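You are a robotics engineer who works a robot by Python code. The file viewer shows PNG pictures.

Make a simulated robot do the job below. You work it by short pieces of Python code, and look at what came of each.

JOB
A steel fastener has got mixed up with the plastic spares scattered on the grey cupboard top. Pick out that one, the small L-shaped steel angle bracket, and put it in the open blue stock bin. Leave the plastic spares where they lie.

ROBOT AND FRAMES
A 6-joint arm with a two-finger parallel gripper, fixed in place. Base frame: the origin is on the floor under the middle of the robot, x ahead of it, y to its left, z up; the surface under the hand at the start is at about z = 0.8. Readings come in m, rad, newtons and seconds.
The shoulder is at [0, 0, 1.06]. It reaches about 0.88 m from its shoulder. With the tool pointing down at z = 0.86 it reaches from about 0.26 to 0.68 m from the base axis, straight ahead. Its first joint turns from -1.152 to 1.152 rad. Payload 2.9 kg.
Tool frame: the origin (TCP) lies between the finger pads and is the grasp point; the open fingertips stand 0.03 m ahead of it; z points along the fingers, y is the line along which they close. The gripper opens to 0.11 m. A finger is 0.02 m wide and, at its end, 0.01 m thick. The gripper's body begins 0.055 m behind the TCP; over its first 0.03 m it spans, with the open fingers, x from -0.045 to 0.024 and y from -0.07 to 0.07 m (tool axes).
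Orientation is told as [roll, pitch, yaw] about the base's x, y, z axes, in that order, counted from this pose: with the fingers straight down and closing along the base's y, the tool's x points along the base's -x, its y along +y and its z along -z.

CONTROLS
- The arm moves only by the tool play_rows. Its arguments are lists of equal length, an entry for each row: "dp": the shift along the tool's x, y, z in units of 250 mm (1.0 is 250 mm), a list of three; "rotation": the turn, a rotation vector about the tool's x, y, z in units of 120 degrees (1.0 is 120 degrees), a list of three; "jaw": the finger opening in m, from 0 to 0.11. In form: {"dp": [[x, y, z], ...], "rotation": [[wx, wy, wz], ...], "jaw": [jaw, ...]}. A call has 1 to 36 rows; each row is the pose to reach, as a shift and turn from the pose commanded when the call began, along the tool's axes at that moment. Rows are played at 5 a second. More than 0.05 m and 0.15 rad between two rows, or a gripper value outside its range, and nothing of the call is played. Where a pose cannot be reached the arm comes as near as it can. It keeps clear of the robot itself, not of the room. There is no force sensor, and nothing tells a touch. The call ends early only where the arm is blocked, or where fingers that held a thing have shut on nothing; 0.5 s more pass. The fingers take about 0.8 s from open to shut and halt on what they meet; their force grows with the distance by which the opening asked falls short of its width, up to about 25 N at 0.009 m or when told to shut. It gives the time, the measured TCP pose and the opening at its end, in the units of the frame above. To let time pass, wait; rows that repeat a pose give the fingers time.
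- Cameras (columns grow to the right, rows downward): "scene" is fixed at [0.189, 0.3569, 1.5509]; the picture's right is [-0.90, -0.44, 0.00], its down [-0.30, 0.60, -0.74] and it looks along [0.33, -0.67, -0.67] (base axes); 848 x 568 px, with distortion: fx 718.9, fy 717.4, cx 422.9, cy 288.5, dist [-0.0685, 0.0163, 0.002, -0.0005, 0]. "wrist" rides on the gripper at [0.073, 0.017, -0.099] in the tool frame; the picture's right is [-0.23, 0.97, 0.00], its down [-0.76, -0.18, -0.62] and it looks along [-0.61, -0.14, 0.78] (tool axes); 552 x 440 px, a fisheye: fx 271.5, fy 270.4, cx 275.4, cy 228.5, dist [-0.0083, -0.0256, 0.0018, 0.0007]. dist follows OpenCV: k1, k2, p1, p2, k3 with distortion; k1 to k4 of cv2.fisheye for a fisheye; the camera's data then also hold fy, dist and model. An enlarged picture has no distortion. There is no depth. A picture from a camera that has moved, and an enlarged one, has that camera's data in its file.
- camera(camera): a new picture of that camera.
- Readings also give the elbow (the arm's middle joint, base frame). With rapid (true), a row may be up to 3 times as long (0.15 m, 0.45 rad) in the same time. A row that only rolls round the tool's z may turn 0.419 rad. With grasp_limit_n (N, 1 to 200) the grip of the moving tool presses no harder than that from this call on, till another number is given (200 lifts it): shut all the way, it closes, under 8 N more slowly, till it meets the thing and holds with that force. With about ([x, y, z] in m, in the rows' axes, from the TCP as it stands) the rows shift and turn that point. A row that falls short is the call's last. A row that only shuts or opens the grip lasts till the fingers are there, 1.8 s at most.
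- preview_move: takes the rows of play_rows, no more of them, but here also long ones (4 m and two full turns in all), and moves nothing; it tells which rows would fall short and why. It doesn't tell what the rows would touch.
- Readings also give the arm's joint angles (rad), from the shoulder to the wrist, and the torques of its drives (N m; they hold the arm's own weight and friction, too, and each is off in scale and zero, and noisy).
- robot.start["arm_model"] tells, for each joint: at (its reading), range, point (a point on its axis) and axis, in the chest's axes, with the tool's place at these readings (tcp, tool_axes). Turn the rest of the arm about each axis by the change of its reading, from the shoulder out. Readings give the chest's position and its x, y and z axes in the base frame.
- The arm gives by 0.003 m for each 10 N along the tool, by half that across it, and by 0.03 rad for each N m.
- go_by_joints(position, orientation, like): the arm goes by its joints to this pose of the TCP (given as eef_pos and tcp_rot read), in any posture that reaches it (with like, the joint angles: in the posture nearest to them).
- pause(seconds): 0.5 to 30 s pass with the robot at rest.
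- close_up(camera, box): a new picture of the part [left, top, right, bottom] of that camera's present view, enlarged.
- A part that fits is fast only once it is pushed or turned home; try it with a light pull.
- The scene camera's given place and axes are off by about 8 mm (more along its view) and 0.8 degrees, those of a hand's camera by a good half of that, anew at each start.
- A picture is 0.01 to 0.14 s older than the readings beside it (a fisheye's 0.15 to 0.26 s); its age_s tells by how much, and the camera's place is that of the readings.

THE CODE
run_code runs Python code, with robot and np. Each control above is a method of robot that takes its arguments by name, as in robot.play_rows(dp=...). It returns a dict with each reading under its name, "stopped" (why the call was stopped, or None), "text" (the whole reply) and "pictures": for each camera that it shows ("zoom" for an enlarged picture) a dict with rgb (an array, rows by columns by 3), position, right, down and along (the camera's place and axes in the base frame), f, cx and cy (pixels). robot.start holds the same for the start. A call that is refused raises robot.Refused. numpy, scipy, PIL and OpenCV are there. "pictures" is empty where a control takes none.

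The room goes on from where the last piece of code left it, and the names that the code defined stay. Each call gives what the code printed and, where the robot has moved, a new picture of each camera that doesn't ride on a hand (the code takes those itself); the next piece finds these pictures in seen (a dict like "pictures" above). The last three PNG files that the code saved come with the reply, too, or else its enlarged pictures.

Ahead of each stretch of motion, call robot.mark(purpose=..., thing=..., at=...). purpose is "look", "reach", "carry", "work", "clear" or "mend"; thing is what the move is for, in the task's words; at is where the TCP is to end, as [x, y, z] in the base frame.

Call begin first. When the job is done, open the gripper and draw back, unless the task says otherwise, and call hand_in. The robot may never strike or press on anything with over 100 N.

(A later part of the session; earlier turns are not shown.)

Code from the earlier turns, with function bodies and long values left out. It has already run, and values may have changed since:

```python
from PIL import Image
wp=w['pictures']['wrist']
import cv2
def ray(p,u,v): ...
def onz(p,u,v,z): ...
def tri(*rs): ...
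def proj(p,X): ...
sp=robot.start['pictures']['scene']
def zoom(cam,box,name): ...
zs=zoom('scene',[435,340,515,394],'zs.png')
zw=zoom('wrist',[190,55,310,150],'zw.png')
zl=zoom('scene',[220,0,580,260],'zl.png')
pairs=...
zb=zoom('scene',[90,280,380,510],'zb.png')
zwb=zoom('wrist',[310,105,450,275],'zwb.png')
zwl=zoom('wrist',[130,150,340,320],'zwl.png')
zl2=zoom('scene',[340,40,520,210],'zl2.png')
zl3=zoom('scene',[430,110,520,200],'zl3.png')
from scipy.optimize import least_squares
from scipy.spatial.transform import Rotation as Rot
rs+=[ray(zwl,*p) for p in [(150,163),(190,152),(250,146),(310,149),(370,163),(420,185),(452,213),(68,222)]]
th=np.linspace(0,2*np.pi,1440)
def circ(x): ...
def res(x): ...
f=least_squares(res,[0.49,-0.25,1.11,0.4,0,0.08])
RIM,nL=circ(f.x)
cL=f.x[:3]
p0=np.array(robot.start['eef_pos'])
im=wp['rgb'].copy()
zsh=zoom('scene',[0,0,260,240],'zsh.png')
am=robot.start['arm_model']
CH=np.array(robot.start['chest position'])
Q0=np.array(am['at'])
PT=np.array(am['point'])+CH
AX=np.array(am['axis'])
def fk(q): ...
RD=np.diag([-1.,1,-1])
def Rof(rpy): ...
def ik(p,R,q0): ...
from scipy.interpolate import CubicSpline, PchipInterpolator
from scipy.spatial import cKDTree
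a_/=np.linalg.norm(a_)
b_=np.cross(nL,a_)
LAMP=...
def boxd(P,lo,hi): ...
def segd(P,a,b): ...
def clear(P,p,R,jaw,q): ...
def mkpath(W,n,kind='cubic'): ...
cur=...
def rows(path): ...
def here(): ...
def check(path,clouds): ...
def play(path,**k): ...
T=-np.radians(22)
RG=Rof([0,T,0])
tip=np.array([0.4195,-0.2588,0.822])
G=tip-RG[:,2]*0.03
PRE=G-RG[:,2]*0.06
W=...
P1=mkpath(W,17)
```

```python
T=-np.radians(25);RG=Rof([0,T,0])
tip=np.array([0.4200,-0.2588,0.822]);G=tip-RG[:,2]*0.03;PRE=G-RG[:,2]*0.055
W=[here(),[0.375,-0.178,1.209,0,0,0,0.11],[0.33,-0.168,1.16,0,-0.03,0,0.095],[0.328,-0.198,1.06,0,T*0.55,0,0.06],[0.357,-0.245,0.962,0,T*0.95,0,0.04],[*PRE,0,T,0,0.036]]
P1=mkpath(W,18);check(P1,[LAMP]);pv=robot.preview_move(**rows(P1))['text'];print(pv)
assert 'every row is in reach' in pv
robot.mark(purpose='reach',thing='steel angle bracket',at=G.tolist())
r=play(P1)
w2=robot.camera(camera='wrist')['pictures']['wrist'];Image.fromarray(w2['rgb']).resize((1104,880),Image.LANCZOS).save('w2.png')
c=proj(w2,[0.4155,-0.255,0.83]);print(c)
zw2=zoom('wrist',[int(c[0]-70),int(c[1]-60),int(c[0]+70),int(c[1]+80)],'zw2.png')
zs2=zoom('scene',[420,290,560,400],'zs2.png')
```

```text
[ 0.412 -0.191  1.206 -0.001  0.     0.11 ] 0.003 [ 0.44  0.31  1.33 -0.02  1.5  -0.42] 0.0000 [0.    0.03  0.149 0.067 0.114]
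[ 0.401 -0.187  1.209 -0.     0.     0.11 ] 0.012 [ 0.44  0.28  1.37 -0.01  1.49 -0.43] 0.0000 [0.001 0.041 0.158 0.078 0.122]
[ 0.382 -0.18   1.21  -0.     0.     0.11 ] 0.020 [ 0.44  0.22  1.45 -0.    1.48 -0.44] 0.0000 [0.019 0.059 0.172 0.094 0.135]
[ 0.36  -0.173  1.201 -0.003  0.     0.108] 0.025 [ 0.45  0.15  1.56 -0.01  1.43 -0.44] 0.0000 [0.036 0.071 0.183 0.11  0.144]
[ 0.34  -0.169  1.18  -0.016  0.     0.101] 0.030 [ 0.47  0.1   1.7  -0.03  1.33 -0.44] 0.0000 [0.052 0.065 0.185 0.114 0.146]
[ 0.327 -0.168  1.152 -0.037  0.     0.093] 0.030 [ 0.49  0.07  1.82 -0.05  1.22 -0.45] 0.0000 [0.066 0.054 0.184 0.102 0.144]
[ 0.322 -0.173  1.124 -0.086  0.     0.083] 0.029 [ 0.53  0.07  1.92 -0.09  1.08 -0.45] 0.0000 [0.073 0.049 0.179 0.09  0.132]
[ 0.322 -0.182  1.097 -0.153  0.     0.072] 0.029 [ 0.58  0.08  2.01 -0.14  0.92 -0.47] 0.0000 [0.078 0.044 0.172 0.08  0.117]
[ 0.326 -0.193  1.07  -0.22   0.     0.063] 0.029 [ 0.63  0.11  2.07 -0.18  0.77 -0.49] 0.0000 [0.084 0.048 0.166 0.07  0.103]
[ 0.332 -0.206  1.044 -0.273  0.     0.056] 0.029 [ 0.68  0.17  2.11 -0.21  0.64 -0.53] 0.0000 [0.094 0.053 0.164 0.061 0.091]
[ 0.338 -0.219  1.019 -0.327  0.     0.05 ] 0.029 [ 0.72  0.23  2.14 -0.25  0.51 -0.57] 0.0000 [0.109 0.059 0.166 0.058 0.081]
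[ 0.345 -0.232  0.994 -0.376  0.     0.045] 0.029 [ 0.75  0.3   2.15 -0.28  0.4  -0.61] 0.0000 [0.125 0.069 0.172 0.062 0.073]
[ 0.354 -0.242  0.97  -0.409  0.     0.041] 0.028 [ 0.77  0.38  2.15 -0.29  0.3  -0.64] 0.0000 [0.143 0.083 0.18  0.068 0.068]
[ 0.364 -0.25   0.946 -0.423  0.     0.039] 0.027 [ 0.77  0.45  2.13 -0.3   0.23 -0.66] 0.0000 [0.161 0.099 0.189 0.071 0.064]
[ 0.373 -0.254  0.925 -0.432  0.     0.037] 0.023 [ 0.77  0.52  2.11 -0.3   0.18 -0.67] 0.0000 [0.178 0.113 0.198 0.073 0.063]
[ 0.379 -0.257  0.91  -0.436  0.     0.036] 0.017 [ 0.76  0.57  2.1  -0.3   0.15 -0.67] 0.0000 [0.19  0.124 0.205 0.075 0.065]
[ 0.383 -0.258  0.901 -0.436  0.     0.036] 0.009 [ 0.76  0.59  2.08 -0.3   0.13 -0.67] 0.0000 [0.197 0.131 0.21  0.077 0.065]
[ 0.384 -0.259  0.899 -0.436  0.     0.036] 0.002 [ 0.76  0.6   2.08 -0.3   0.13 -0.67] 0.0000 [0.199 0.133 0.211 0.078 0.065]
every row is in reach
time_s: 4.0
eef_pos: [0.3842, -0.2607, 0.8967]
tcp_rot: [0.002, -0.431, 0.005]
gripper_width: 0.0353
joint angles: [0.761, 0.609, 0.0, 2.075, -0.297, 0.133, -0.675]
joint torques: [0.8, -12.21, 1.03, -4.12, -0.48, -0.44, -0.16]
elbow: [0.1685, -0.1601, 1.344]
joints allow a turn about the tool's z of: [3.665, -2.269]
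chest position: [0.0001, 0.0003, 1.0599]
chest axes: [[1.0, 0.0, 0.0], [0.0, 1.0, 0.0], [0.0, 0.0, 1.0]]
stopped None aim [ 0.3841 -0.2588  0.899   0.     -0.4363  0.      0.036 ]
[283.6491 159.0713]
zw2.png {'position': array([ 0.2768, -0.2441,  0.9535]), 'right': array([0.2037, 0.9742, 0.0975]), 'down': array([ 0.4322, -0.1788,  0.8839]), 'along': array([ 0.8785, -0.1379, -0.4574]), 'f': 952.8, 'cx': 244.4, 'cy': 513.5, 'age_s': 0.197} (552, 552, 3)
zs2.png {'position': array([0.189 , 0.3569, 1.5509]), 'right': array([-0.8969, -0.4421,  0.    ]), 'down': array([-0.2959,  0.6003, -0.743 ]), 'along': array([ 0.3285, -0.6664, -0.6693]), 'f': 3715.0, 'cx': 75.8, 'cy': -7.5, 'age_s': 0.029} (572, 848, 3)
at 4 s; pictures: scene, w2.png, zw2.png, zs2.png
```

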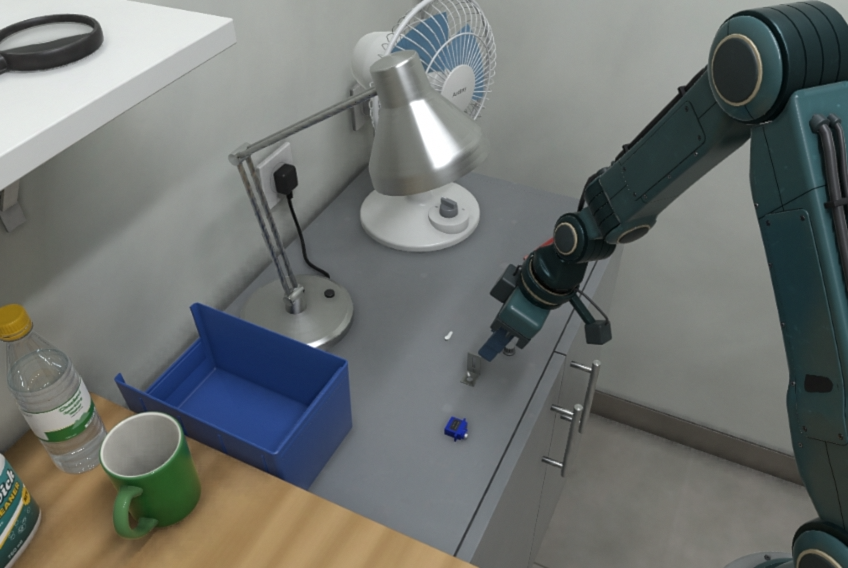

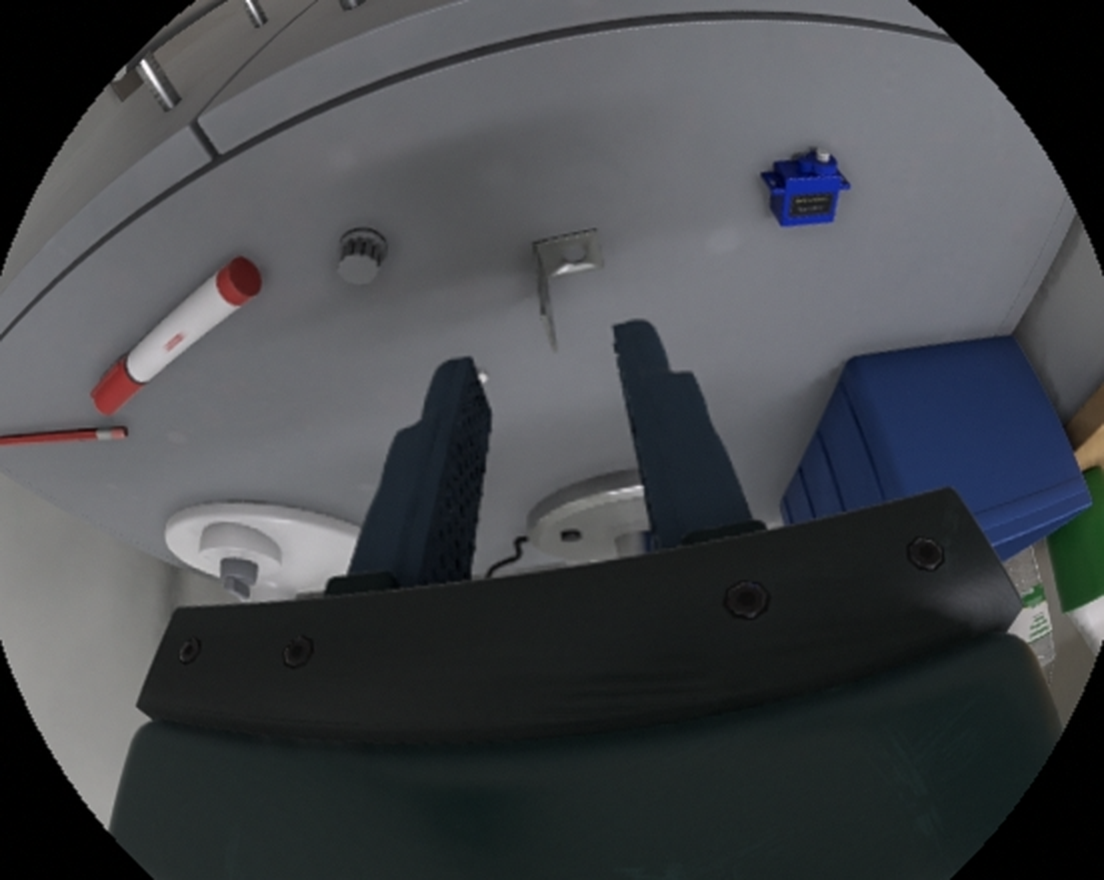

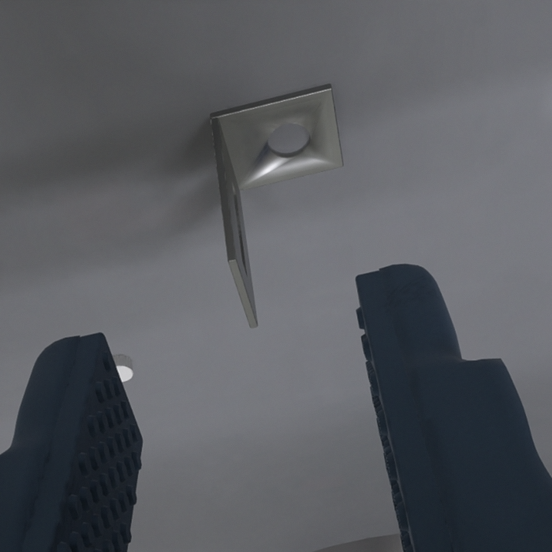

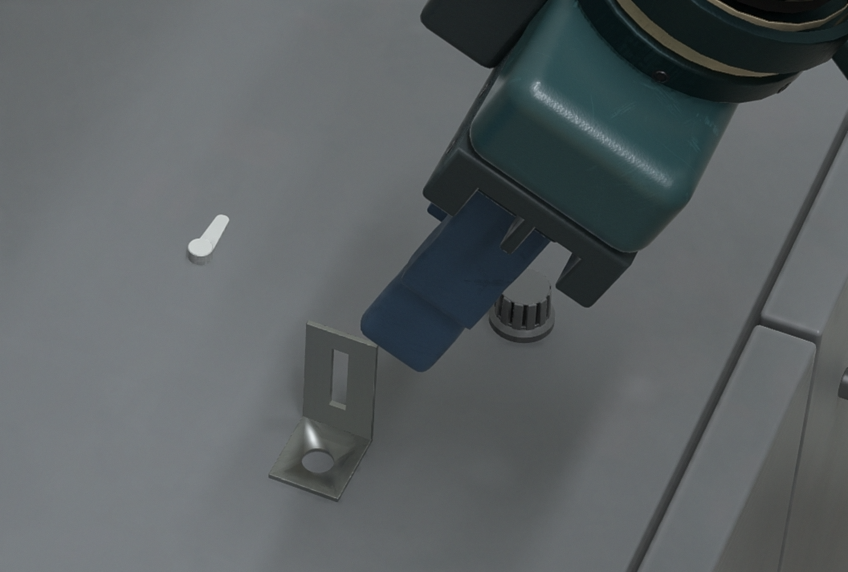

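```python
pose0=(np.array(robot.start['eef_pos']),Rof(robot.start['tcp_rot']));pose2=(np.array(r['eef_pos']),Rof(r['tcp_rot']))
p2={'top far(+x)':(253,326),'top near(-x)':(232,261),'toe +x':(343,165),'toe -x':(331,88),'heel +x':(240,189),'heel -x':(217,117),'hole':(289,140)}
for n,b in p2.items(): print(n,tri(ray(zs,*pairs[n][0]),ray(zw2,*b)),tri(ray(zw,*pairs[n][1]),ray(zw2,*b)))
h=0.0353/2+0.0008
fing=[(zw2,pose2,[.01,-h,.03],(103,333)),(zw2,pose2,[-.01,-h,.03],(142,438)),(zw2,pose2,[.01,h,.03],(356,276)),
(zwl,pose0,[.01,-.0558,.03],(143,172)),(zwl,pose0,[-.01,-.0558,.03],(180,238)),(zwb,pose0,[.01,.0558,.03],(223,194)),(zwb,pose0,[-.01,.0558,.03],(222,286))]
fs=[(zl3,pose0,[-.01,-.0558,.03],(426,181)),(zl3,pose0,[.01,-.0558,.03],(538,206))]
for c,(p,R),L,uv in fing+fs: print(uv,proj(c,p+R@np.array(L)))
def adj(c,x,R=np.eye(3)):
    d=dict(c);M=Rot.from_rotvec(R@x[3:]).as_matrix();d['position']=c['position']+R@x[:3]
    for k in('right','down','along'): d[k]=M@c[k]
    return d
names=list(p2)
binp=[((703,198),(125,212)),((528,427),(398,157)),((330,58),(140,492)),((717,358),(92,148))]
def rb(x):
    xs,xw=x[:6],x[6:12];X=x[12:].reshape(-1,3);o=[xs[:3]/.006,xs[3:]/.01,xw[:3]/.003,xw[3:]/.006]
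    def e(c,P,uv,s): return (proj(c,P)-uv)/s
    for n,P in zip(names,X):
        o+=[e(adj(zs,xs),P,pairs[n][0],4),e(adj(zw,xw,pose0[1]),P,pairs[n][1],3),e(adj(zw2,xw,pose2[1]),P,p2[n],3)]
    for (a,b),P in zip(binp,X[len(names):]): o+=[e(adj(zb,xs),P,a,4),e(adj(zwb,xw,pose0[1]),P,b,4)]
    for c,(p,R),L,uv in fing: o.append(e(adj(c,xw,R),p+R@np.array(L),uv,4))
    for c,(p,R),L,uv in fs: o.append(e(adj(c,xs),p+R@np.array(L),uv,6))
    return np.concatenate(o)
X0=[tri(ray(zs,*pairs[n][0]),ray(zw2,*p2[n]))[0] for n in names]+[tri(ray(zb,*a),ray(zwb,*b))[0] for a,b in binp]
fb=least_squares(rb,np.r_[np.zeros(12),np.ravel(X0)],x_scale=0.01);XS,XW=fb.x[:6],fb.x[6:12]
print(XS,XW,np.abs(fb.fun).max());BP=fb.x[12:].reshape(-1,3)
for n,P in zip(names+['bin']*4,BP):print(n,P)
```

```text
top far(+x) (array([ 0.4267, -0.263 ,  0.8369]), [0.002169491493023697, 0.002169491493023649]) (array([ 0.4268, -0.2613,  0.8345]), [0.0005629914200948199, 0.0005629914200948111])
top near(-x) (array([ 0.4067, -0.2628,  0.8376]), [0.002114747103672671, 0.002114747103672469]) (array([ 0.4075, -0.2615,  0.8344]), [0.00036033323343656186, 0.0003603332334367369])
toe +x (array([ 0.4255, -0.2395,  0.8015]), [0.0020722439841647003, 0.002072243984164959]) (array([ 0.4267, -0.2378,  0.7975]), [0.0005466468317833068, 0.0005466468317833459])
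toe -x (array([ 0.4057, -0.2396,  0.8021]), [0.002170517892308655, 0.002170517892308603]) (array([ 0.4072, -0.2379,  0.7971]), [0.0005198742659964311, 0.0005198742659965217])
heel +x (array([ 0.4255, -0.2617,  0.8017]), [0.0022305658062129973, 0.0022305658062128347]) (array([ 0.4267, -0.2605,  0.7977]), [0.0003779357850174684, 0.0003779357850173156])
heel -x (array([ 0.4058, -0.262 ,  0.8023]), [0.002174144682912286, 0.0021741446829121385]) (array([ 0.407 , -0.2605,  0.7976]), [0.0008747177275128078, 0.0008747177275127639])
hole (array([ 0.4159, -0.2494,  0.8016]), [0.0021356938030199094, 0.002135693803019921]) (array([ 0.4171, -0.2479,  0.7972]), [0.0005727018465509747, 0.0005727018465508854])
(103, 333) [110.3349 354.4762]
(142, 438) [149.1804 460.6324]
(356, 276) [354.2402 302.3328]
(143, 172) [148.7341 178.0393]
(180, 238) [185.0335 243.9104]
(223, 194) [209.6179 211.2369]
(222, 286) [208.6567 300.8621]
(426, 181) [435.2378 181.9558]
(538, 206) [549.5003 210.19  ]
[-0.0033 -0.0002  0.0026  0.0068 -0.0095 -0.0039] [-0.005  -0.0002  0.0022  0.0047  0.0024  0.0033] 1.6834309096627749
top far(+x) [ 0.4296 -0.2629  0.8362]
top near(-x) [ 0.4099 -0.2627  0.8367]
toe +x [ 0.4296 -0.2398  0.7996]
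toe -x [ 0.41   -0.2398  0.7998]
heel +x [ 0.4294 -0.262   0.8   ]
heel -x [ 0.4097 -0.2622  0.8003]
hole [ 0.4199 -0.2497  0.7996]
bin [ 0.5213 -0.1112  0.9266]
bin [0.5233 0.0334 0.9254]
bin [ 0.752  -0.1148  0.9232]
bin [ 0.5248 -0.1098  0.8015]
at 4 s; pictures: none, as the robot has not moved
```

```python
tip=np.array([0.4236,-0.2612,0.8165]);G=tip-RG[:,2]*0.03
P2=mkpath([here(),[*G,0,T,0,0.028]],6)
P2=np.vstack([P2,[*G,0,T,0,0.0]])
robot.mark(purpose='reach',thing='steel angle bracket',at=G.tolist())
r=play(P2)
pose3=(np.array(r['eef_pos']),Rof(r['tcp_rot']))
w3=robot.camera(camera='wrist')['pictures']['wrist']
zw3=zoom('wrist',[205,110,355,260],'zw3.png')
zs3=zoom('scene',[430,320,530,400],'zs3.png')
```

```text
time_s: 6.2
eef_pos: [0.4118, -0.2628, 0.843]
tcp_rot: [-0.005, -0.433, -0.001]
gripper_width: 0.0011
joint angles: [0.712, 0.77, 0.0, 1.993, -0.274, 0.035, -0.651]
joint torques: [0.71, -13.54, 1.11, -3.32, -0.51, -0.36, -0.16]
elbow: [0.2069, -0.1824, 1.3056]
joints allow a turn about the tool's z of: [3.665, -2.269]
chest position: [0.0001, 0.0003, 1.0599]
chest axes: [[1.0, 0.0, 0.0], [0.0, 1.0, 0.0], [0.0, 0.0, 1.0]]
stopped None aim [ 0.4109 -0.2612  0.8437  0.     -0.4363  0.      0.    ]
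zw3.png {'position': array([ 0.3047, -0.2451,  0.9002]), 'right': array([0.2117, 0.973 , 0.0916]), 'down': array([ 0.4267, -0.1763,  0.887 ]), 'along': array([ 0.8792, -0.1487, -0.4526]), 'f': 904.0, 'cx': 257.9, 'cy': 441.2, 'age_s': 0.201} (552, 552, 3)
zs3.png {'position': array([0.189 , 0.3569, 1.5509]), 'right': array([-0.8969, -0.4421,  0.    ]), 'down': array([-0.2959,  0.6003, -0.743 ]), 'along': array([ 0.3285, -0.6664, -0.6693]), 'f': 5108.2, 'cx': 17.0, 'cy': -224.1, 'age_s': 0.034} (572, 848, 3)
at 6 s; pictures: scene, zw3.png, zs3.png
```

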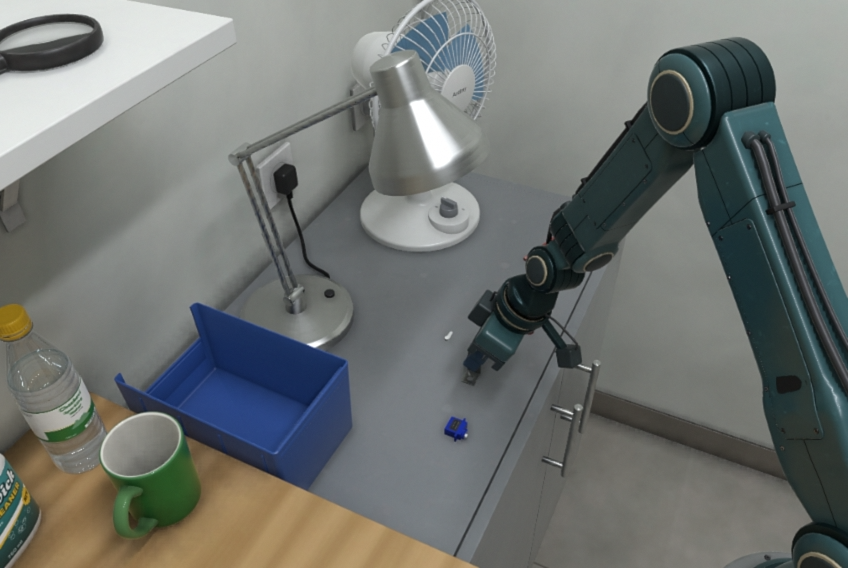

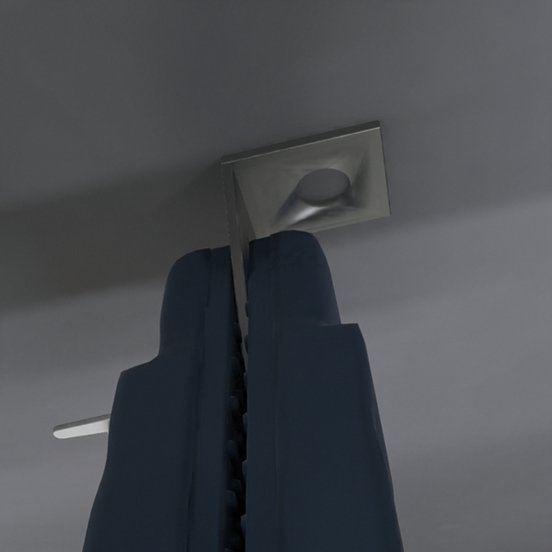

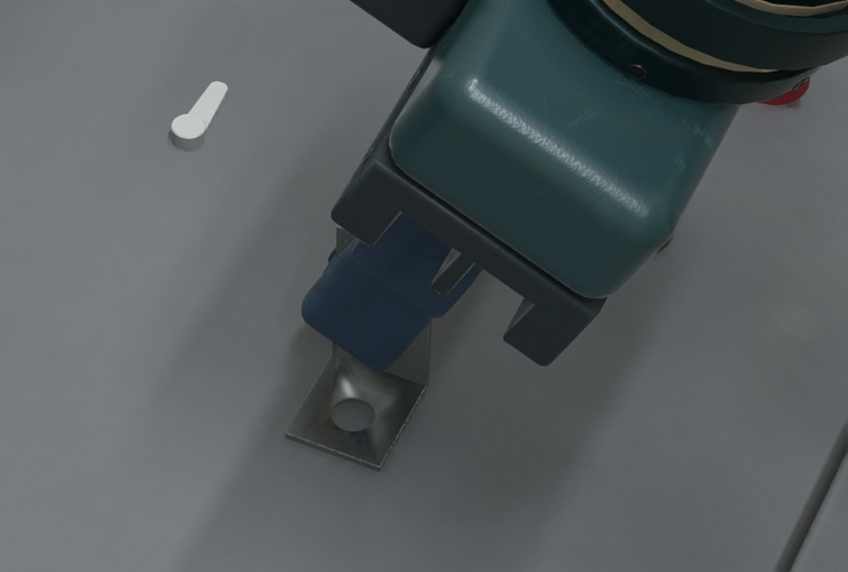

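```python
def grid(lo,hi,s=0.005): return np.stack(np.meshgrid(*[np.linspace(a,b,max(1,int(abs(b-a)/s)+1)) for a,b in zip(lo,hi)]),-1).reshape(-1,3)
BIN=np.vstack([grid([.519,-.113,.8],[.530,.034,.926]),grid([.52,-.109,.8],[.75,-.109,.926]),grid([.52,-.115,.8],[.75,-.115,.926]),grid([.52,.028,.8],[.75,.028,.926]),grid([.74,-.11,.8],[.74,.03,.926])])
OTH=np.vstack([grid([.55,-.11,1.30],[.8,.3,1.30],.01),grid([.56,.068,.9],[.66,.16,.995],.01)])
BRK=(BP[:6]-pose3[0])@pose3[1];print(BRK)
TP=-np.radians(8);RP=Rof([0,TP,0]);PL=np.array([0.66,-0.0405,0.854]);HV=PL+[-0.014,0,0.07]
W=[here(),[0.411,-0.256,0.88,0,T,0,0],[0.42,-0.19,0.94,0,T,0,0],[0.465,-0.095,0.995,0,T,0,0],[0.53,-0.05,1.008,0,T*0.85,0,0],[0.605,-0.0405,0.985,0,T*0.5,0,0],[*HV,0,TP,0,0]]
P3=mkpath(W,19);check(P3,[LAMP,BIN,OTH]);tb=cKDTree(BIN)
print([round(tb.query(r_[:3]+BRK@Rof(r_[3:6]).T)[0].min(),3) for r_ in P3])
print(robot.preview_move(**rows(np.vstack([P3,[*PL,0,TP,0,0]])))['text'])
q,e=ik(PL,RP,cur['q']);print(q,e,clear(BIN,PL,RP,0.03,q),(PL+BRK@RP.T))
```

```text
[[-0.0134  0.      0.0136]
 [ 0.0044  0.0001  0.0049]
 [ 0.0021  0.0233  0.0467]
 [ 0.0198  0.0232  0.0383]
 [ 0.0021  0.001   0.0464]
 [ 0.0198  0.0008  0.0378]]
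[ 0.411 -0.261  0.847 -0.436  0.     0.   ] 0.004 [ 0.72  0.76  2.   -0.28  0.04 -0.65] 0.0000 [0.244 0.172 0.241 0.099 0.06 ] [0.158 0.128 0.239 0.173 0.204] [0.348 0.302 0.387 0.333 0.27 ]
[ 0.411 -0.26   0.86  -0.436  0.     0.   ] 0.013 [ 0.71  0.73  2.   -0.28  0.07 -0.65] 0.0000 [0.232 0.16  0.23  0.088 0.056] [0.158 0.127 0.239 0.175 0.209] [0.345 0.301 0.387 0.324 0.269]
[ 0.411 -0.256  0.881 -0.436  0.     0.   ] 0.021 [ 0.71  0.67  2.01 -0.28  0.11 -0.63] 0.0000 [0.212 0.14  0.211 0.071 0.049] [0.154 0.126 0.237 0.178 0.216] [0.337 0.297 0.383 0.307 0.265]
[ 0.412 -0.241  0.904 -0.436  0.     0.   ] 0.028 [ 0.67  0.6   2.04 -0.27  0.14 -0.59] 0.0000 [0.187 0.117 0.19  0.052 0.039] [0.141 0.122 0.232 0.177 0.22 ] [0.321 0.283 0.371 0.285 0.255]
[ 0.416 -0.215  0.925 -0.436  0.     0.   ] 0.033 [ 0.61  0.54  2.08 -0.25  0.16 -0.53] 0.0000 [0.161 0.096 0.172 0.038 0.028] [0.119 0.118 0.224 0.171 0.22 ] [0.295 0.259 0.35  0.261 0.241]
[ 0.421 -0.185  0.943 -0.436  0.     0.   ] 0.035 [ 0.54  0.47  2.11 -0.22  0.18 -0.46] 0.0000 [0.14  0.077 0.159 0.032 0.022] [0.096 0.119 0.217 0.166 0.22 ] [0.267 0.231 0.326 0.237 0.223]
[ 0.429 -0.157  0.96  -0.436  0.     0.   ] 0.034 [ 0.46  0.42  2.12 -0.19  0.2  -0.38] 0.0000 [0.121 0.058 0.149 0.031 0.025] [0.076 0.126 0.212 0.165 0.222] [0.238 0.206 0.303 0.214 0.203]
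[ 0.44  -0.131  0.976 -0.436  0.     0.   ] 0.033 [ 0.38  0.39  2.1  -0.16  0.24 -0.31] 0.0000 [0.107 0.039 0.142 0.033 0.034] [0.063 0.134 0.208 0.165 0.225] [0.209 0.182 0.28  0.192 0.182]
[ 0.456 -0.106  0.99  -0.436  0.     0.   ] 0.032 [ 0.3   0.37  2.06 -0.13  0.28 -0.24] 0.0000 [0.101 0.025 0.138 0.04  0.046] [0.058 0.139 0.202 0.166 0.227] [0.18  0.159 0.257 0.171 0.16 ]
[ 0.476 -0.083  1.    -0.432  0.     0.   ] 0.032 [ 0.23  0.38  2.   -0.1   0.33 -0.17] 0.0000 [0.104 0.035 0.136 0.05  0.056] [0.055 0.14  0.192 0.165 0.226] [0.151 0.137 0.23  0.147 0.137]
[ 0.502 -0.064  1.006 -0.406  0.     0.   ] 0.033 [ 0.16  0.43  1.89 -0.07  0.42 -0.12] 0.0000 [0.115 0.055 0.135 0.063 0.065] [0.051 0.136 0.179 0.161 0.222] [0.123 0.116 0.201 0.118 0.108]
[ 0.532 -0.049  1.008 -0.369  0.     0.   ] 0.033 [ 0.11  0.5   1.75 -0.05  0.53 -0.08] 0.0000 [0.13  0.071 0.134 0.075 0.074] [0.05  0.128 0.163 0.156 0.216] [0.104 0.098 0.172 0.089 0.078]
[ 0.564 -0.043  1.004 -0.308  0.     0.   ] 0.034 [ 0.09  0.6   1.57 -0.03  0.67 -0.06] 0.0000 [0.144 0.082 0.132 0.086 0.083] [0.057 0.123 0.148 0.151 0.21 ] [0.097 0.082 0.143 0.066 0.054]
[ 0.595 -0.041  0.992 -0.238  0.     0.   ] 0.033 [ 0.08  0.72  1.37 -0.03  0.81 -0.06] 0.0000 [0.161 0.098 0.134 0.099 0.091] [0.064 0.114 0.133 0.145 0.202] [0.095 0.068 0.119 0.064 0.044]
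[ 0.618 -0.04   0.973 -0.194  0.     0.   ] 0.029 [ 0.07  0.82  1.23 -0.02  0.9  -0.05] 0.0000 [0.18  0.115 0.141 0.11  0.091] [0.057 0.097 0.116 0.135 0.189] [0.094 0.058 0.098 0.081 0.05 ]
[ 0.632 -0.04   0.952 -0.166  0.     0.   ] 0.025 [ 0.07  0.91  1.13 -0.02  0.94 -0.05] 0.0000 [0.198 0.131 0.15  0.118 0.088] [0.054 0.077 0.098 0.119 0.175] [0.094 0.052 0.083 0.088 0.062]
[ 0.64  -0.04   0.936 -0.149  0.     0.   ] 0.019 [ 0.07  0.96  1.06 -0.02  0.97 -0.05] 0.0000 [0.211 0.143 0.158 0.124 0.086] [0.054 0.062 0.084 0.104 0.159] [0.094 0.051 0.074 0.079 0.073]
[ 0.645 -0.04   0.926 -0.141  0.     0.   ] 0.010 [ 0.07  0.99  1.03 -0.02  0.98 -0.05] 0.0000 [0.218 0.15  0.163 0.127 0.085] [0.054 0.053 0.076 0.096 0.151] [0.094 0.051 0.07  0.074 0.08 ]
[ 0.646 -0.04   0.924 -0.14   0.     0.   ] 0.003 [ 0.07  1.    1.02 -0.02  0.98 -0.05] 0.0000 [0.22  0.152 0.165 0.128 0.085] [0.054 0.051 0.074 0.094 0.149] [0.094 0.052 0.07  0.073 0.082]
[np.float64(0.153), np.float64(0.152), np.float64(0.149), np.float64(0.136), np.float64(0.115), np.float64(0.094), np.float64(0.075), np.float64(0.061), np.float64(0.05), np.float64(0.04), np.float64(0.037), np.float64(0.039), np.float64(0.044), np.float64(0.05), np.float64(0.045), np.float64(0.045), np.float64(0.045), np.float64(0.045), np.float64(0.045)]
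every row is in reach
[ 0.0659  1.1511  0.      0.939  -0.0149  0.9121 -0.0535] 5.434462606634938e-05 [0.0395 0.0115 0.0173 0.0389 0.0843] [[ 0.6751 -0.0405  0.8424]
 [ 0.6564 -0.0404  0.8485]
 [ 0.6645 -0.0172  0.8075]
 [ 0.6457 -0.0173  0.8133]
 [ 0.6644 -0.0395  0.8078]
 [ 0.6457 -0.0397  0.8138]]
at 6 s; pictures: scene
```

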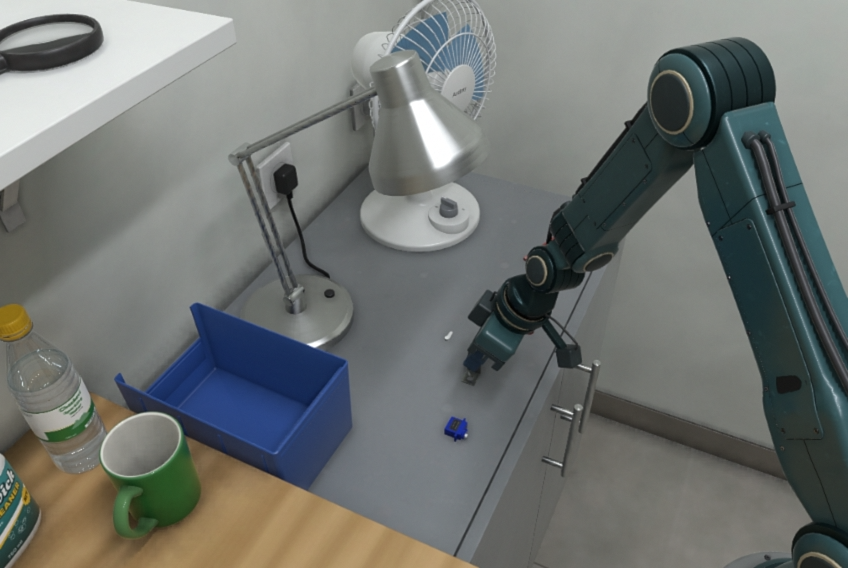

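```python
W=[here(),[0.409,-0.254,0.872,0,T,0,0],[0.412,-0.185,0.907,0,T,0,0],[0.445,-0.09,0.968,0,T,0,0],[0.52,-0.047,1.008,0,T*0.88,0,0],[0.605,-0.0405,0.983,0,T*0.5,0,0],[*HV,0,TP,0,0]]
P3=mkpath(W,19);check(P3,[LAMP,BIN,OTH])
d=[round(float(tb.query(r_[:3]+BRK@Rof(r_[3:6]).T)[0].min()),3) for r_ in P3];print(d)
pv=robot.preview_move(**rows(P3))['text'];assert 'every row is in reach' in pv and min(d)>0.028
robot.mark(purpose='carry',thing='steel angle bracket to the blue stock bin',at=PL.tolist())
r=play(P3)
pose4=(np.array(r['eef_pos']),Rof(r['tcp_rot']))
w4=robot.camera(camera='wrist')['pictures']['wrist'];Image.fromarray(w4['rgb']).resize((1104,880),Image.LANCZOS).save('w4.png')
zw4=zoom('wrist',[205,110,355,260],'zw4.png')
zs4=zoom('scene',[90,240,400,500],'zs4.png')
```

```text
[ 0.411 -0.261  0.847 -0.436  0.     0.   ] 0.004 [ 0.72  0.76  2.   -0.28  0.04 -0.65] 0.0000 [0.244 0.172 0.241 0.099 0.06 ] [0.158 0.128 0.239 0.173 0.204] [0.348 0.302 0.387 0.333 0.27 ]
[ 0.41  -0.258  0.86  -0.436  0.     0.   ] 0.013 [ 0.71  0.72  2.01 -0.28  0.07 -0.65] 0.0000 [0.232 0.16  0.23  0.088 0.057] [0.157 0.127 0.239 0.175 0.209] [0.344 0.3   0.386 0.323 0.269]
[ 0.409 -0.249  0.878 -0.436  0.     0.   ] 0.020 [ 0.7   0.67  2.03 -0.28  0.09 -0.62] 0.0000 [0.213 0.142 0.214 0.074 0.052] [0.15  0.123 0.236 0.175 0.213] [0.333 0.293 0.38  0.308 0.264]
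[ 0.409 -0.226  0.894 -0.436  0.     0.   ] 0.028 [ 0.65  0.61  2.08 -0.26  0.09 -0.58] 0.0000 [0.194 0.127 0.201 0.062 0.047] [0.132 0.114 0.228 0.167 0.21 ] [0.31  0.272 0.363 0.289 0.255]
[ 0.411 -0.193  0.905 -0.436  0.     0.   ] 0.035 [ 0.57  0.56  2.14 -0.23  0.07 -0.51] 0.0000 [0.18  0.116 0.193 0.057 0.046] [0.108 0.104 0.217 0.155 0.203] [0.278 0.242 0.338 0.27  0.243]
[ 0.415 -0.16   0.917 -0.436  0.     0.   ] 0.035 [ 0.48  0.51  2.18 -0.2   0.06 -0.43] 0.0000 [0.166 0.103 0.187 0.057 0.046] [0.088 0.105 0.21  0.148 0.201] [0.247 0.213 0.314 0.252 0.232]
[ 0.422 -0.132  0.934 -0.436  0.     0.   ] 0.033 [ 0.4   0.46  2.19 -0.17  0.09 -0.35] 0.0000 [0.151 0.085 0.18  0.059 0.05 ] [0.075 0.111 0.207 0.148 0.204] [0.219 0.187 0.292 0.233 0.219]
[ 0.433 -0.107  0.952 -0.436  0.     0.   ] 0.032 [ 0.32  0.41  2.17 -0.14  0.14 -0.28] 0.0000 [0.138 0.065 0.172 0.062 0.056] [0.065 0.118 0.204 0.152 0.21 ] [0.193 0.164 0.271 0.212 0.201]
[ 0.448 -0.086  0.972 -0.436  0.     0.   ] 0.033 [ 0.25  0.39  2.12 -0.11  0.21 -0.21] 0.0000 [0.128 0.052 0.164 0.064 0.063] [0.054 0.126 0.198 0.156 0.216] [0.167 0.143 0.249 0.187 0.177]
[ 0.471 -0.068  0.99  -0.425  0.     0.   ] 0.034 [ 0.19  0.39  2.04 -0.08  0.3  -0.15] 0.0000 [0.123 0.052 0.154 0.067 0.07 ] [0.049 0.133 0.19  0.159 0.219] [0.14  0.124 0.224 0.157 0.146]
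[ 0.498 -0.054  1.003 -0.403  0.     0.   ] 0.033 [ 0.14  0.42  1.91 -0.06  0.41 -0.1 ] 0.0000 [0.124 0.065 0.146 0.073 0.074] [0.049 0.134 0.179 0.159 0.22 ] [0.116 0.109 0.199 0.123 0.113]
[ 0.529 -0.045  1.009 -0.374  0.     0.   ] 0.033 [ 0.1   0.49  1.77 -0.04  0.51 -0.08] 0.0000 [0.133 0.075 0.139 0.08  0.079] [0.051 0.129 0.165 0.157 0.217] [0.1   0.097 0.172 0.091 0.081]
[ 0.562 -0.041  1.005 -0.312  0.     0.   ] 0.034 [ 0.09  0.59  1.58 -0.03  0.66 -0.06] 0.0000 [0.144 0.083 0.134 0.087 0.084] [0.057 0.124 0.149 0.152 0.21 ] [0.095 0.082 0.144 0.066 0.055]
[ 0.593 -0.04   0.991 -0.242  0.     0.   ] 0.034 [ 0.08  0.71  1.39 -0.03  0.8  -0.06] 0.0000 [0.161 0.097 0.135 0.098 0.091] [0.064 0.114 0.133 0.144 0.201] [0.094 0.068 0.119 0.064 0.045]
[ 0.616 -0.041  0.972 -0.197  0.     0.   ] 0.030 [ 0.07  0.82  1.24 -0.02  0.89 -0.05] 0.0000 [0.18  0.114 0.141 0.109 0.091] [0.056 0.096 0.115 0.134 0.187] [0.095 0.058 0.098 0.082 0.051]
[ 0.631 -0.041  0.951 -0.168  0.     0.   ] 0.025 [ 0.07  0.9   1.13 -0.02  0.94 -0.05] 0.0000 [0.197 0.13  0.15  0.117 0.088] [0.054 0.076 0.097 0.118 0.174] [0.095 0.052 0.083 0.088 0.063]
[ 0.64  -0.041  0.935 -0.15   0.     0.   ] 0.018 [ 0.07  0.96  1.07 -0.02  0.96 -0.05] 0.0000 [0.211 0.143 0.159 0.123 0.086] [0.054 0.061 0.083 0.104 0.159] [0.095 0.052 0.074 0.079 0.074]
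[ 0.645 -0.041  0.926 -0.142  0.     0.   ] 0.010 [ 0.07  0.99  1.03 -0.02  0.98 -0.05] 0.0000 [0.218 0.15  0.164 0.127 0.085] [0.054 0.053 0.076 0.096 0.151] [0.095 0.052 0.07  0.074 0.08 ]
[ 0.646 -0.04   0.924 -0.14   0.     0.   ] 0.003 [ 0.07  1.    1.02 -0.02  0.98 -0.05] 0.0000 [0.22  0.152 0.165 0.128 0.085] [0.054 0.051 0.074 0.094 0.149] [0.094 0.051 0.07  0.073 0.082]
[0.153, 0.152, 0.145, 0.128, 0.106, 0.089, 0.079, 0.069, 0.053, 0.037, 0.034, 0.04, 0.044, 0.049, 0.045, 0.045, 0.045, 0.045, 0.045]
time_s: 10.5
eef_pos: [0.6469, -0.0401, 0.9234]
tcp_rot: [-0.006, -0.142, 0.001]
gripper_width: 0.0011
joint angles: [0.065, 1.004, 0.0, 1.019, -0.007, 0.976, -0.058]
joint torques: [0.7, -18.61, 1.04, -5.93, 0.03, -0.27, -0.11]
elbow: [0.3256, -0.0219, 1.2324]
joints allow a turn about the tool's z of: [2.967, -2.967]
chest position: [0.0001, 0.0003, 1.0599]
chest axes: [[1.0, 0.0, 0.0], [0.0, 1.0, 0.0], [0.0, 0.0, 1.0]]
stopped None aim [ 0.646  -0.0405  0.924   0.     -0.1396  0.      0.    ]
zw4.png {'position': array([ 0.5608, -0.0225,  1.0101]), 'right': array([0.2256, 0.9739, 0.0262]), 'down': array([ 0.666 , -0.1738,  0.7255]), 'along': array([ 0.711 , -0.1463, -0.6878]), 'f': 904.0, 'cx': 257.9, 'cy': 441.2, 'age_s': 0.208} (552, 552, 3)
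zs4.png {'position': array([0.189 , 0.3569, 1.5509]), 'right': array([-0.8969, -0.4421,  0.    ]), 'down': array([-0.2959,  0.6003, -0.743 ]), 'along': array([ 0.3285, -0.6664, -0.6693]), 'f': 1551.2, 'cx': 814.3, 'cy': 106.9, 'age_s': 0.041} (572, 848, 3)
at 10 s; pictures: scene, w4.png, zw4.png, zs4.png
```

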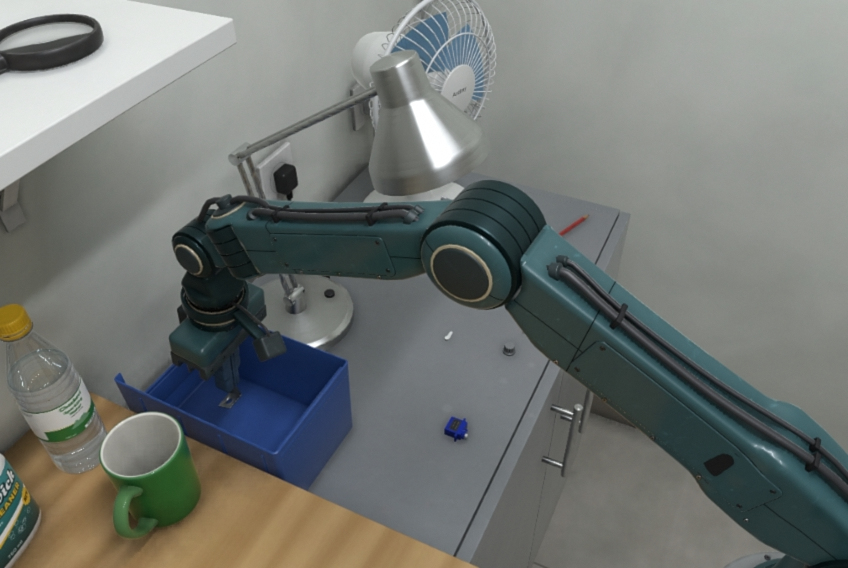

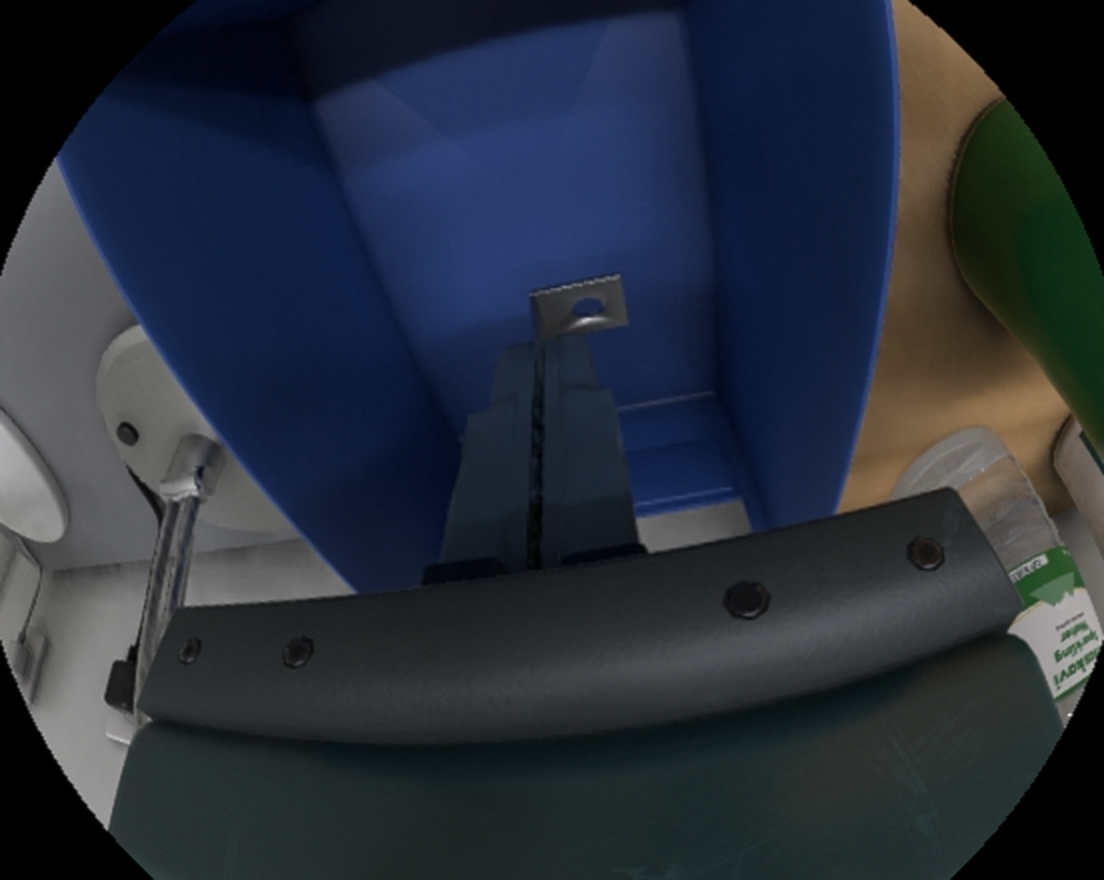

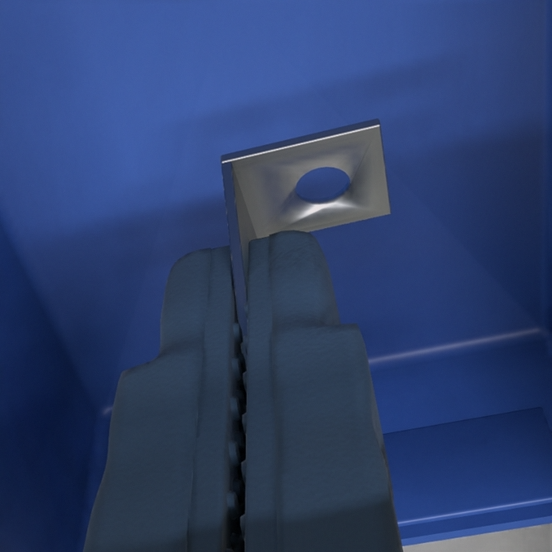

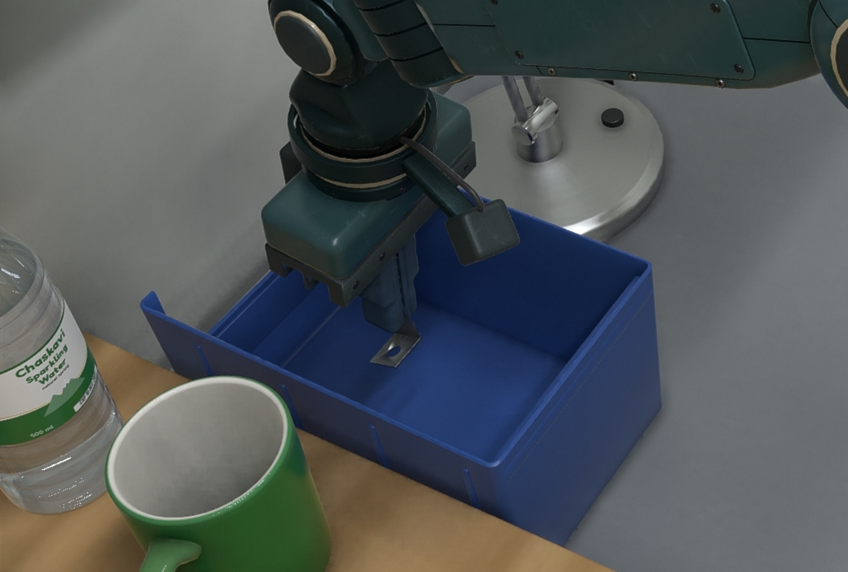

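```python
for nm,xw,xs in (('adj',XW,XS),('raw',XW*0,XS*0)):
    c=adj(w4,xw,pose4[1]);print(nm)
    for z in (0.92,0.926):
        print(' rim R',[onz(c,u/2,v/2,z)[:2] for u,v in [(62,165),(142,325),(222,440),(352,585)]])
        print(' rim L',[onz(c,u/2,v/2,z)[:2] for u,v in [(889,20),(893,180),(872,360),(836,505)]])
    print(' floor corner',tri(ray(adj(zb,xs),381,217),ray(adj(zw4,xw,pose4[1]),100,414)))
    print(' floor',[onz(c,u/2,v/2,0.803) for u,v in [(716,394),(683,10),(312,105)]])
    for uv in [(176,607),(950,488)]:
        o,d=ray(c,uv[0]/2,uv[1]/2);o=(o-pose4[0])@pose4[1];d=d@pose4[1];print(' body',o+d*(-0.055-o[2])/d[2])
```

```text
adj
 rim R [array([ 0.5451, -0.1206]), array([ 0.5913, -0.1221]), array([ 0.6296, -0.1229]), array([ 0.7019, -0.1224])]
 rim L [array([0.5668, 0.0378]), array([0.5999, 0.0369]), array([0.6442, 0.0366]), array([0.6992, 0.0358])]
 rim R [array([ 0.5466, -0.114 ]), array([ 0.5896, -0.1154]), array([ 0.6253, -0.1161]), array([ 0.6927, -0.1157])]
 rim L [array([0.5668, 0.0337]), array([0.5976, 0.0329]), array([0.6389, 0.0326]), array([0.6901, 0.0318])]
 floor corner (array([ 0.7439, -0.1092,  0.8101]), [0.0019537006074744614, 0.0019537006074743543])
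 floor [array([0.7532, 0.0244, 0.803 ]), array([0.5678, 0.0288, 0.803 ]), array([ 0.5677, -0.1107,  0.803 ])]
 body [ 0.0192 -0.0601 -0.055 ]
 body [ 0.02    0.0574 -0.055 ]
raw
 rim R [array([ 0.5403, -0.1212]), array([ 0.587 , -0.1227]), array([ 0.6259, -0.1234]), array([ 0.6995, -0.1228])]
 rim L [array([0.5616, 0.0396]), array([0.5953, 0.0389]), array([0.6406, 0.0388]), array([0.6971, 0.0383])]
 rim R [array([ 0.5416, -0.1147]), array([ 0.5853, -0.116 ]), array([ 0.6216, -0.1167]), array([ 0.6903, -0.1162])]
 rim L [array([0.5615, 0.0355]), array([0.593 , 0.0348]), array([0.6353, 0.0347]), array([0.688 , 0.0343])]
 floor corner (array([ 0.7326, -0.104 ,  0.8187]), [0.0024110787576551353, 0.00241107875765524])
 floor [array([0.7502, 0.0267, 0.803 ]), array([0.5629, 0.0304, 0.803 ]), array([ 0.5633, -0.11  ,  0.803 ])]
 body [ 0.0214 -0.0633 -0.055 ]
 body [ 0.022   0.0605 -0.055 ]
at 10 s; pictures: none, as the robot has not moved
```

```python
PL=np.array([0.659,-0.0412,0.8535])
P4=mkpath([here(),[*PL,0,TP,0,0]],7)
robot.mark(purpose='carry',thing='steel angle bracket to the blue stock bin',at=PL.tolist())
r=play(P4)
assert r['stopped'] is None and np.linalg.norm(np.array(r['eef_pos'])-PL)<0.005
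robot.mark(purpose='clear',thing='steel angle bracket',at=PL.tolist())
r=play(np.array([[*PL,0,TP,0,0.03]]))
zw5=zoom('wrist',[190,90,370,270],'zw5.png')
zs5=zoom('scene',[90,240,400,500],'zs5.png')
```

```text
time_s: 12.2
eef_pos: [0.659, -0.0416, 0.8527]
tcp_rot: [-0.006, -0.142, 0.001]
gripper_width: 0.0011
joint angles: [0.065, 1.148, 0.0, 0.949, -0.007, 0.902, -0.059]
joint torques: [0.53, -19.42, 0.95, -5.71, 0.03, -0.3, -0.13]
elbow: [0.3465, -0.025, 1.1829]
joints allow a turn about the tool's z of: [2.967, -2.967]
chest position: [0.0001, 0.0003, 1.0599]
chest axes: [[1.0, 0.0, 0.0], [0.0, 1.0, 0.0], [0.0, 0.0, 1.0]]
stopped None aim [ 0.659  -0.0412  0.8535  0.     -0.1396  0.      0.    ]
time_s: 13.2
eef_pos: [0.659, -0.0418, 0.8526]
tcp_rot: [0.003, -0.14, -0.002]
gripper_width: 0.0301
joint angles: [0.07, 1.152, 0.0, 0.941, -0.019, 0.909, -0.051]
joint torques: [0.64, -19.03, 0.89, -5.9, -0.01, -0.17, -0.14]
elbow: [0.3451, -0.0245, 1.1815]
joints allow a turn about the tool's z of: [2.967, -2.967]
chest position: [0.0001, 0.0003, 1.0599]
chest axes: [[1.0, 0.0, 0.0], [0.0, 1.0, 0.0], [0.0, 0.0, 1.0]]
stopped None aim [ 0.659  -0.0412  0.8535  0.     -0.1396  0.      0.03  ]
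zw5.png {'position': array([ 0.5727, -0.0256,  0.9397]), 'right': array([0.2255, 0.9737, 0.0335]), 'down': array([ 0.6678, -0.1796,  0.7224]), 'along': array([ 0.7094, -0.1406, -0.6907]), 'f': 720.2, 'cx': 260.4, 'cy': 431.9, 'age_s': 0.185} (552, 552, 3)
zs5.png {'position': array([0.189 , 0.3569, 1.5509]), 'right': array([-0.8969, -0.4421,  0.    ]), 'down': array([-0.2959,  0.6003, -0.743 ]), 'along': array([ 0.3285, -0.6664, -0.6693]), 'f': 1551.2, 'cx': 814.3, 'cy': 106.9, 'age_s': 0.051} (572, 848, 3)
at 13 s; pictures: scene, zw5.png, zs5.png
```

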